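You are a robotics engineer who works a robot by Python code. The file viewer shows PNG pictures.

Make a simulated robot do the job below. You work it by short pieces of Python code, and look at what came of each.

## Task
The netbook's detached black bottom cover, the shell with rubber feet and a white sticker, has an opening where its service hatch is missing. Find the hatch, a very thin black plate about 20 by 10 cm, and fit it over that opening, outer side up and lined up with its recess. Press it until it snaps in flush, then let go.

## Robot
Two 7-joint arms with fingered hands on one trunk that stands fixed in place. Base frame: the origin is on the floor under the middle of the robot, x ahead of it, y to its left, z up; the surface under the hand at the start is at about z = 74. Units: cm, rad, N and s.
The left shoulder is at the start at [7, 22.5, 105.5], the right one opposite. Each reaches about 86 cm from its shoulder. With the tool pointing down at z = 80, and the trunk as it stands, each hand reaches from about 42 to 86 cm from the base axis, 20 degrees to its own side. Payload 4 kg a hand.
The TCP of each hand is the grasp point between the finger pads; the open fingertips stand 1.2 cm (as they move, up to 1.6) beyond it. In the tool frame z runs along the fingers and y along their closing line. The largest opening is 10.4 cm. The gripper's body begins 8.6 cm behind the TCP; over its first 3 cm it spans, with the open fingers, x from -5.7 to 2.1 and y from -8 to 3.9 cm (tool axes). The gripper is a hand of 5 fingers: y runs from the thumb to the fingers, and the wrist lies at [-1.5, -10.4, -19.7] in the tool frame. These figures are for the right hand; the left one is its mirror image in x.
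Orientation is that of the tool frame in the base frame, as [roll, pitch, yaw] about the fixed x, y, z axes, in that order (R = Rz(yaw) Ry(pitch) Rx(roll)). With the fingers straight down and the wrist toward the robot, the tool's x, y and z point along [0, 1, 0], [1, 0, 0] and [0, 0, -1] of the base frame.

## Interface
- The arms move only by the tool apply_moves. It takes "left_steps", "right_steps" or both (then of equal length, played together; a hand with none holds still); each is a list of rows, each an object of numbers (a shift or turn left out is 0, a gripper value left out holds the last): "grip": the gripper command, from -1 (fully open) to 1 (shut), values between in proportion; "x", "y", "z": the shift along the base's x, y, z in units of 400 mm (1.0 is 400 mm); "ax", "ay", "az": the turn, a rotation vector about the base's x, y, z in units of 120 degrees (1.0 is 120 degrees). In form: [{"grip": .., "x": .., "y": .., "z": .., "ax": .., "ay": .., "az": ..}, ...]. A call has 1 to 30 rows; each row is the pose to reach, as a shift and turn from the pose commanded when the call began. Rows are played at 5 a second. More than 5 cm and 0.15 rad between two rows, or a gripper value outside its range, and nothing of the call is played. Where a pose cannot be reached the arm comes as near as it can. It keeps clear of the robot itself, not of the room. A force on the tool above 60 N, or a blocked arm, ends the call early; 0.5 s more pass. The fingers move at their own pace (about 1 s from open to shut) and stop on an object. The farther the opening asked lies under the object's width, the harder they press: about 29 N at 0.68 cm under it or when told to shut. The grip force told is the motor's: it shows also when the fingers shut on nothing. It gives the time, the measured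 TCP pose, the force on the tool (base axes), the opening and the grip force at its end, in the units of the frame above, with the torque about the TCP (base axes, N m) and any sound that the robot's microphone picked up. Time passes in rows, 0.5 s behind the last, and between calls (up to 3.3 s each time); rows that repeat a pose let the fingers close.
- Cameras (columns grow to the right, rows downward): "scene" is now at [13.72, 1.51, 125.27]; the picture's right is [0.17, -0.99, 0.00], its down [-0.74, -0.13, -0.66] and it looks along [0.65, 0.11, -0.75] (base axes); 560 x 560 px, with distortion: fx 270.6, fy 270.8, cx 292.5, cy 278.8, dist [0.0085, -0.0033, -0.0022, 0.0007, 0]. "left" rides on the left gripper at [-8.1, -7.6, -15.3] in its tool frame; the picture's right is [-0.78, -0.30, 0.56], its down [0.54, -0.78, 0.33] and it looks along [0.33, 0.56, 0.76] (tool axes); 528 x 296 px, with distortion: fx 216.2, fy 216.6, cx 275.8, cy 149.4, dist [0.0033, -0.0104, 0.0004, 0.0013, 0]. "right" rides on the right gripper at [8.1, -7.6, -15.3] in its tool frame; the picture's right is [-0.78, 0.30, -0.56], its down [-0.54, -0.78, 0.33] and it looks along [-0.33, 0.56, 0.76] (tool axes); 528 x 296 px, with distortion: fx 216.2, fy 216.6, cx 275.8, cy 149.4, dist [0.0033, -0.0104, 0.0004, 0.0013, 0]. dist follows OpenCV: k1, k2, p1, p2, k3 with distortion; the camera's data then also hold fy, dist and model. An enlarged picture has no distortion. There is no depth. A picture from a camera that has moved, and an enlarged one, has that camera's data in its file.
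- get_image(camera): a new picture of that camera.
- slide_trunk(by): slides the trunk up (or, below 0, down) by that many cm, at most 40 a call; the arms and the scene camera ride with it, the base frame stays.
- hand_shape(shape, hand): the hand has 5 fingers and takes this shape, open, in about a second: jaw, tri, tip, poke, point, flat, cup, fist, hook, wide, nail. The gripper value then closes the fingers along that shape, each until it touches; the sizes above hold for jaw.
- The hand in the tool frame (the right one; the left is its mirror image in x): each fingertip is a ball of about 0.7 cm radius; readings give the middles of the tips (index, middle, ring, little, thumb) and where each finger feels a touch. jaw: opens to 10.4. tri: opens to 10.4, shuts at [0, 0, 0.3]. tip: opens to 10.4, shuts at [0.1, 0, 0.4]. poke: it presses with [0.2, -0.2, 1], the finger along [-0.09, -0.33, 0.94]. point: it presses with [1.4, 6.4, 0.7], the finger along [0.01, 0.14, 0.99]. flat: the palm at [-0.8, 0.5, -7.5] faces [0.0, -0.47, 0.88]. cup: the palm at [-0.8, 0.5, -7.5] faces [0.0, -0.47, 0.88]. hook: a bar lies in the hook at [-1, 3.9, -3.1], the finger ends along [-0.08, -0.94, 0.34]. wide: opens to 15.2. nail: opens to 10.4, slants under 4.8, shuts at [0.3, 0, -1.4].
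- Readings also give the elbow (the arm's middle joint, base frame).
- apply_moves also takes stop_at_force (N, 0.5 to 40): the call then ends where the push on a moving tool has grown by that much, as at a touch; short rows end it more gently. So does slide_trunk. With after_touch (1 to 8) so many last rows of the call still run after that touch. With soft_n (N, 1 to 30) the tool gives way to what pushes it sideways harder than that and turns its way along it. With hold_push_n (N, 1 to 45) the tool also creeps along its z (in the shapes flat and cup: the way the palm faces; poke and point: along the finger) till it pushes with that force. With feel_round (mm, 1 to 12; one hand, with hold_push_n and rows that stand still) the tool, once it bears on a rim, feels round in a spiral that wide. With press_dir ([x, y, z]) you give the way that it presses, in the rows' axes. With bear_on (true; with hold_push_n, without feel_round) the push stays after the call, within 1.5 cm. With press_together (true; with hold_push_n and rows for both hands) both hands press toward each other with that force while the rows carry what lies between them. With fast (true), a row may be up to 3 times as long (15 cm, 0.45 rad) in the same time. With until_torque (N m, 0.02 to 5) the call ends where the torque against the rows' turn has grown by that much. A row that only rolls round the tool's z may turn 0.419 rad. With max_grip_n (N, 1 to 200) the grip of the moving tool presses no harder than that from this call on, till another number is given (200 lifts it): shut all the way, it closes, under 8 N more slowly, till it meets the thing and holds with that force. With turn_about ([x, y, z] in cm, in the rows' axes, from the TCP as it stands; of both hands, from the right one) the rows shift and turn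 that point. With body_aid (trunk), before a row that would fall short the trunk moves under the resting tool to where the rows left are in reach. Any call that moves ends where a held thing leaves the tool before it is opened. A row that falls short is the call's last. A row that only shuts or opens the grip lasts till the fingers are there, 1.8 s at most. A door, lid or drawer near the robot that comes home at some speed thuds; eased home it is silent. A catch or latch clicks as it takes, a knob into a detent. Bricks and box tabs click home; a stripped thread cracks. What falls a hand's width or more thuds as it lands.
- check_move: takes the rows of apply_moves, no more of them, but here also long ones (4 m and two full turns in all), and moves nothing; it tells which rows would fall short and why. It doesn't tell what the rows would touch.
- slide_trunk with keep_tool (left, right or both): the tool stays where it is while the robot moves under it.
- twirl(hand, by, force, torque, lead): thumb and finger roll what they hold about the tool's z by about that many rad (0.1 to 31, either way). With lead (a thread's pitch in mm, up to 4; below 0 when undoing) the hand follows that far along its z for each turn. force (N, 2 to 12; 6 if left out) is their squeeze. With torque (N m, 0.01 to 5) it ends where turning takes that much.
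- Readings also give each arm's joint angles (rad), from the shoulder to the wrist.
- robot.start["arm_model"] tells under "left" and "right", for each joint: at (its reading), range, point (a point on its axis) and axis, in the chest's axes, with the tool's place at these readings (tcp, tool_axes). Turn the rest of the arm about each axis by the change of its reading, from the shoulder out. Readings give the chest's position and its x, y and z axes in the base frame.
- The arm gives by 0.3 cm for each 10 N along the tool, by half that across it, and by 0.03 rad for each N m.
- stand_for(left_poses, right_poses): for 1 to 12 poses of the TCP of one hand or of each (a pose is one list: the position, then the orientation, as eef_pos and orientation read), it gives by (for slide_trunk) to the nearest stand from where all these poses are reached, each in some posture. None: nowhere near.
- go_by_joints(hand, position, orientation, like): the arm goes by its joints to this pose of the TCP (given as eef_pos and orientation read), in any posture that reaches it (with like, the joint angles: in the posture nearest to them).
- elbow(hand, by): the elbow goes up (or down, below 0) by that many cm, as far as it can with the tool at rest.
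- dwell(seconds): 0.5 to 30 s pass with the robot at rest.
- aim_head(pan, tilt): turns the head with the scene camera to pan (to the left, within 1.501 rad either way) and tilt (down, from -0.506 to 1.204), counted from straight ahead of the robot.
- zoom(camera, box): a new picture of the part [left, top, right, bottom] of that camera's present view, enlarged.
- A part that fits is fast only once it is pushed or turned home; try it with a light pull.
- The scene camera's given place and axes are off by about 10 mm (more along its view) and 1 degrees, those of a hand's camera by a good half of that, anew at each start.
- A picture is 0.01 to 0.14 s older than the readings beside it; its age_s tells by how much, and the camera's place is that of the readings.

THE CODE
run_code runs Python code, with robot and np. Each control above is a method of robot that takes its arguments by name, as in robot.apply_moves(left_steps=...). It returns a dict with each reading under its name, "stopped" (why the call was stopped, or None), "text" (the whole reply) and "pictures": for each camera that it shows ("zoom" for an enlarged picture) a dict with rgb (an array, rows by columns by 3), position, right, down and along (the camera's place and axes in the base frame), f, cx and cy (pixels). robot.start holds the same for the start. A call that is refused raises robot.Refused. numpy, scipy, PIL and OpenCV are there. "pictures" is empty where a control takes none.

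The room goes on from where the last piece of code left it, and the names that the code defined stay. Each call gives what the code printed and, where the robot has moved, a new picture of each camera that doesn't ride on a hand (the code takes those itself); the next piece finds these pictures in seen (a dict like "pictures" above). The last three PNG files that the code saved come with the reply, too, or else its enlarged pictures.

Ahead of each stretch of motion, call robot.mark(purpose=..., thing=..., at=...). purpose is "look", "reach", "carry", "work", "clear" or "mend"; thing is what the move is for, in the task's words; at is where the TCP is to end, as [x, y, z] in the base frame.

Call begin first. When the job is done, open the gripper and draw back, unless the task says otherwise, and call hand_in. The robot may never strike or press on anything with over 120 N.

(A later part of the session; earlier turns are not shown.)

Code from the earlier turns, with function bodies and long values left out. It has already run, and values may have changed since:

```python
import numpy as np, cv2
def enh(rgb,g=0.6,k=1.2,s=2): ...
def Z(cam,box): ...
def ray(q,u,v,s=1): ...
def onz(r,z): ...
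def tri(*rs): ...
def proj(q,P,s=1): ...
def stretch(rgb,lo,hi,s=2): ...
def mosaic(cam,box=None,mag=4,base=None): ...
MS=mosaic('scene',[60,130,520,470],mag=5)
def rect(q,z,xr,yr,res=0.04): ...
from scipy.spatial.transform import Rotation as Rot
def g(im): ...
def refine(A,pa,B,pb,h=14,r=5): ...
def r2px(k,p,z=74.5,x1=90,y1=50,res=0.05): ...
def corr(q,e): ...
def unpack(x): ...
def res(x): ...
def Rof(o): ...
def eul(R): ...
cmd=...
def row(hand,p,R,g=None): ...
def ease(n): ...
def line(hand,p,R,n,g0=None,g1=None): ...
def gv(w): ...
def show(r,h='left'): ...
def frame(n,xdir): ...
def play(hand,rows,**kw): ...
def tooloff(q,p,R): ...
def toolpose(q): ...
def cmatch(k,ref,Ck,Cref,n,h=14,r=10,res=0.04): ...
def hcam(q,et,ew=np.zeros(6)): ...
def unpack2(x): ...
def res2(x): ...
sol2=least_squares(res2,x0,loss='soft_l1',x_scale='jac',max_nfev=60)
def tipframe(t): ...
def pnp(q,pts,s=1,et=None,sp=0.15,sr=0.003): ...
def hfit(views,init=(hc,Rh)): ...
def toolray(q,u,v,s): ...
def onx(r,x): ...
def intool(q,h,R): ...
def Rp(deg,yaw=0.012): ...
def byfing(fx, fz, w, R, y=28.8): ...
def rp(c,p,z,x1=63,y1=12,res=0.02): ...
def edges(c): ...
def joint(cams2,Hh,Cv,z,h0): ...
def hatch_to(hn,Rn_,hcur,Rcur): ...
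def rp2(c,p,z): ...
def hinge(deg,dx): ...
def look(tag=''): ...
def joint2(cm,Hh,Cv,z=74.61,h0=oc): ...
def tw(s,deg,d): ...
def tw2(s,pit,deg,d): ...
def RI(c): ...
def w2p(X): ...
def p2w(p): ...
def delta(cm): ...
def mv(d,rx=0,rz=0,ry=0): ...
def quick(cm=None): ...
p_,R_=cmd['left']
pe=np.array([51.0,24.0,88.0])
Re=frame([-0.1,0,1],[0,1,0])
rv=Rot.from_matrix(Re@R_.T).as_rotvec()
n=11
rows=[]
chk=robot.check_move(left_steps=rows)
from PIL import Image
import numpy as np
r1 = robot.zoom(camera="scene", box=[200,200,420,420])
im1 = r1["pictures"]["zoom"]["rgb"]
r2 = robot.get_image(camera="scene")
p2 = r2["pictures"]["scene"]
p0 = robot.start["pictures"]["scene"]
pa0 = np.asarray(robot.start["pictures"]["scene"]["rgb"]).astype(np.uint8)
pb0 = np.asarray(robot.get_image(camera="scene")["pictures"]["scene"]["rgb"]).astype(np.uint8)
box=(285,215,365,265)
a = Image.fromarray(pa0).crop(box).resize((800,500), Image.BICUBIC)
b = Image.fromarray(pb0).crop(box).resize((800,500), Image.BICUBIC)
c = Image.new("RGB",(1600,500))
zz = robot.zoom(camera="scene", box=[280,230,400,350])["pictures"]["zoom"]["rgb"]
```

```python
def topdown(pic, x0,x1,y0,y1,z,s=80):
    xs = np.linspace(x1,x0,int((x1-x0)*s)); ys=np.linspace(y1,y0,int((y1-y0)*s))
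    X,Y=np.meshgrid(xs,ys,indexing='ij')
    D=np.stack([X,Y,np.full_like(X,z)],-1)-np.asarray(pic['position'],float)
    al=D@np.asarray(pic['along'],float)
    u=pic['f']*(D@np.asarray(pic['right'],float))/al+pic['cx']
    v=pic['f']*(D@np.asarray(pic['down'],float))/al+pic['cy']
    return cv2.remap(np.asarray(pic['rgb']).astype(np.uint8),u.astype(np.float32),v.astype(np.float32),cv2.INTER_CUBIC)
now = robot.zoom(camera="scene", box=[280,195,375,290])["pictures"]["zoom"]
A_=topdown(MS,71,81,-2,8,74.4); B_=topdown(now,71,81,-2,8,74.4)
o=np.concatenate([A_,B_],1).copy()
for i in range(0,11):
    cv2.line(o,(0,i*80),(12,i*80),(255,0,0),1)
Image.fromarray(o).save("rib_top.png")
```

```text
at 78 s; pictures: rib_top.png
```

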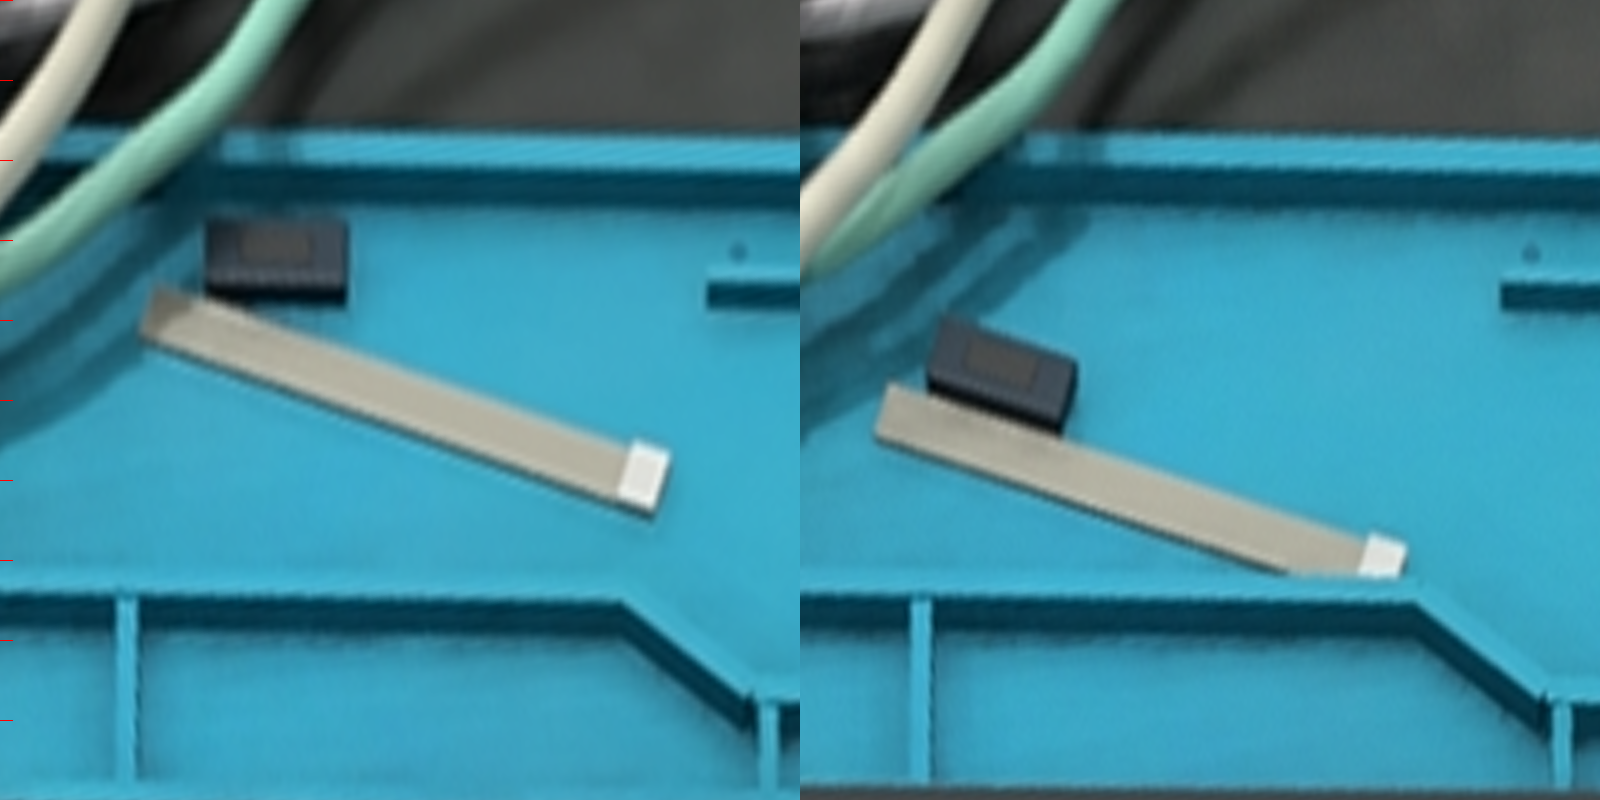

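Request:
hand_in()

```text
Handed in.
```

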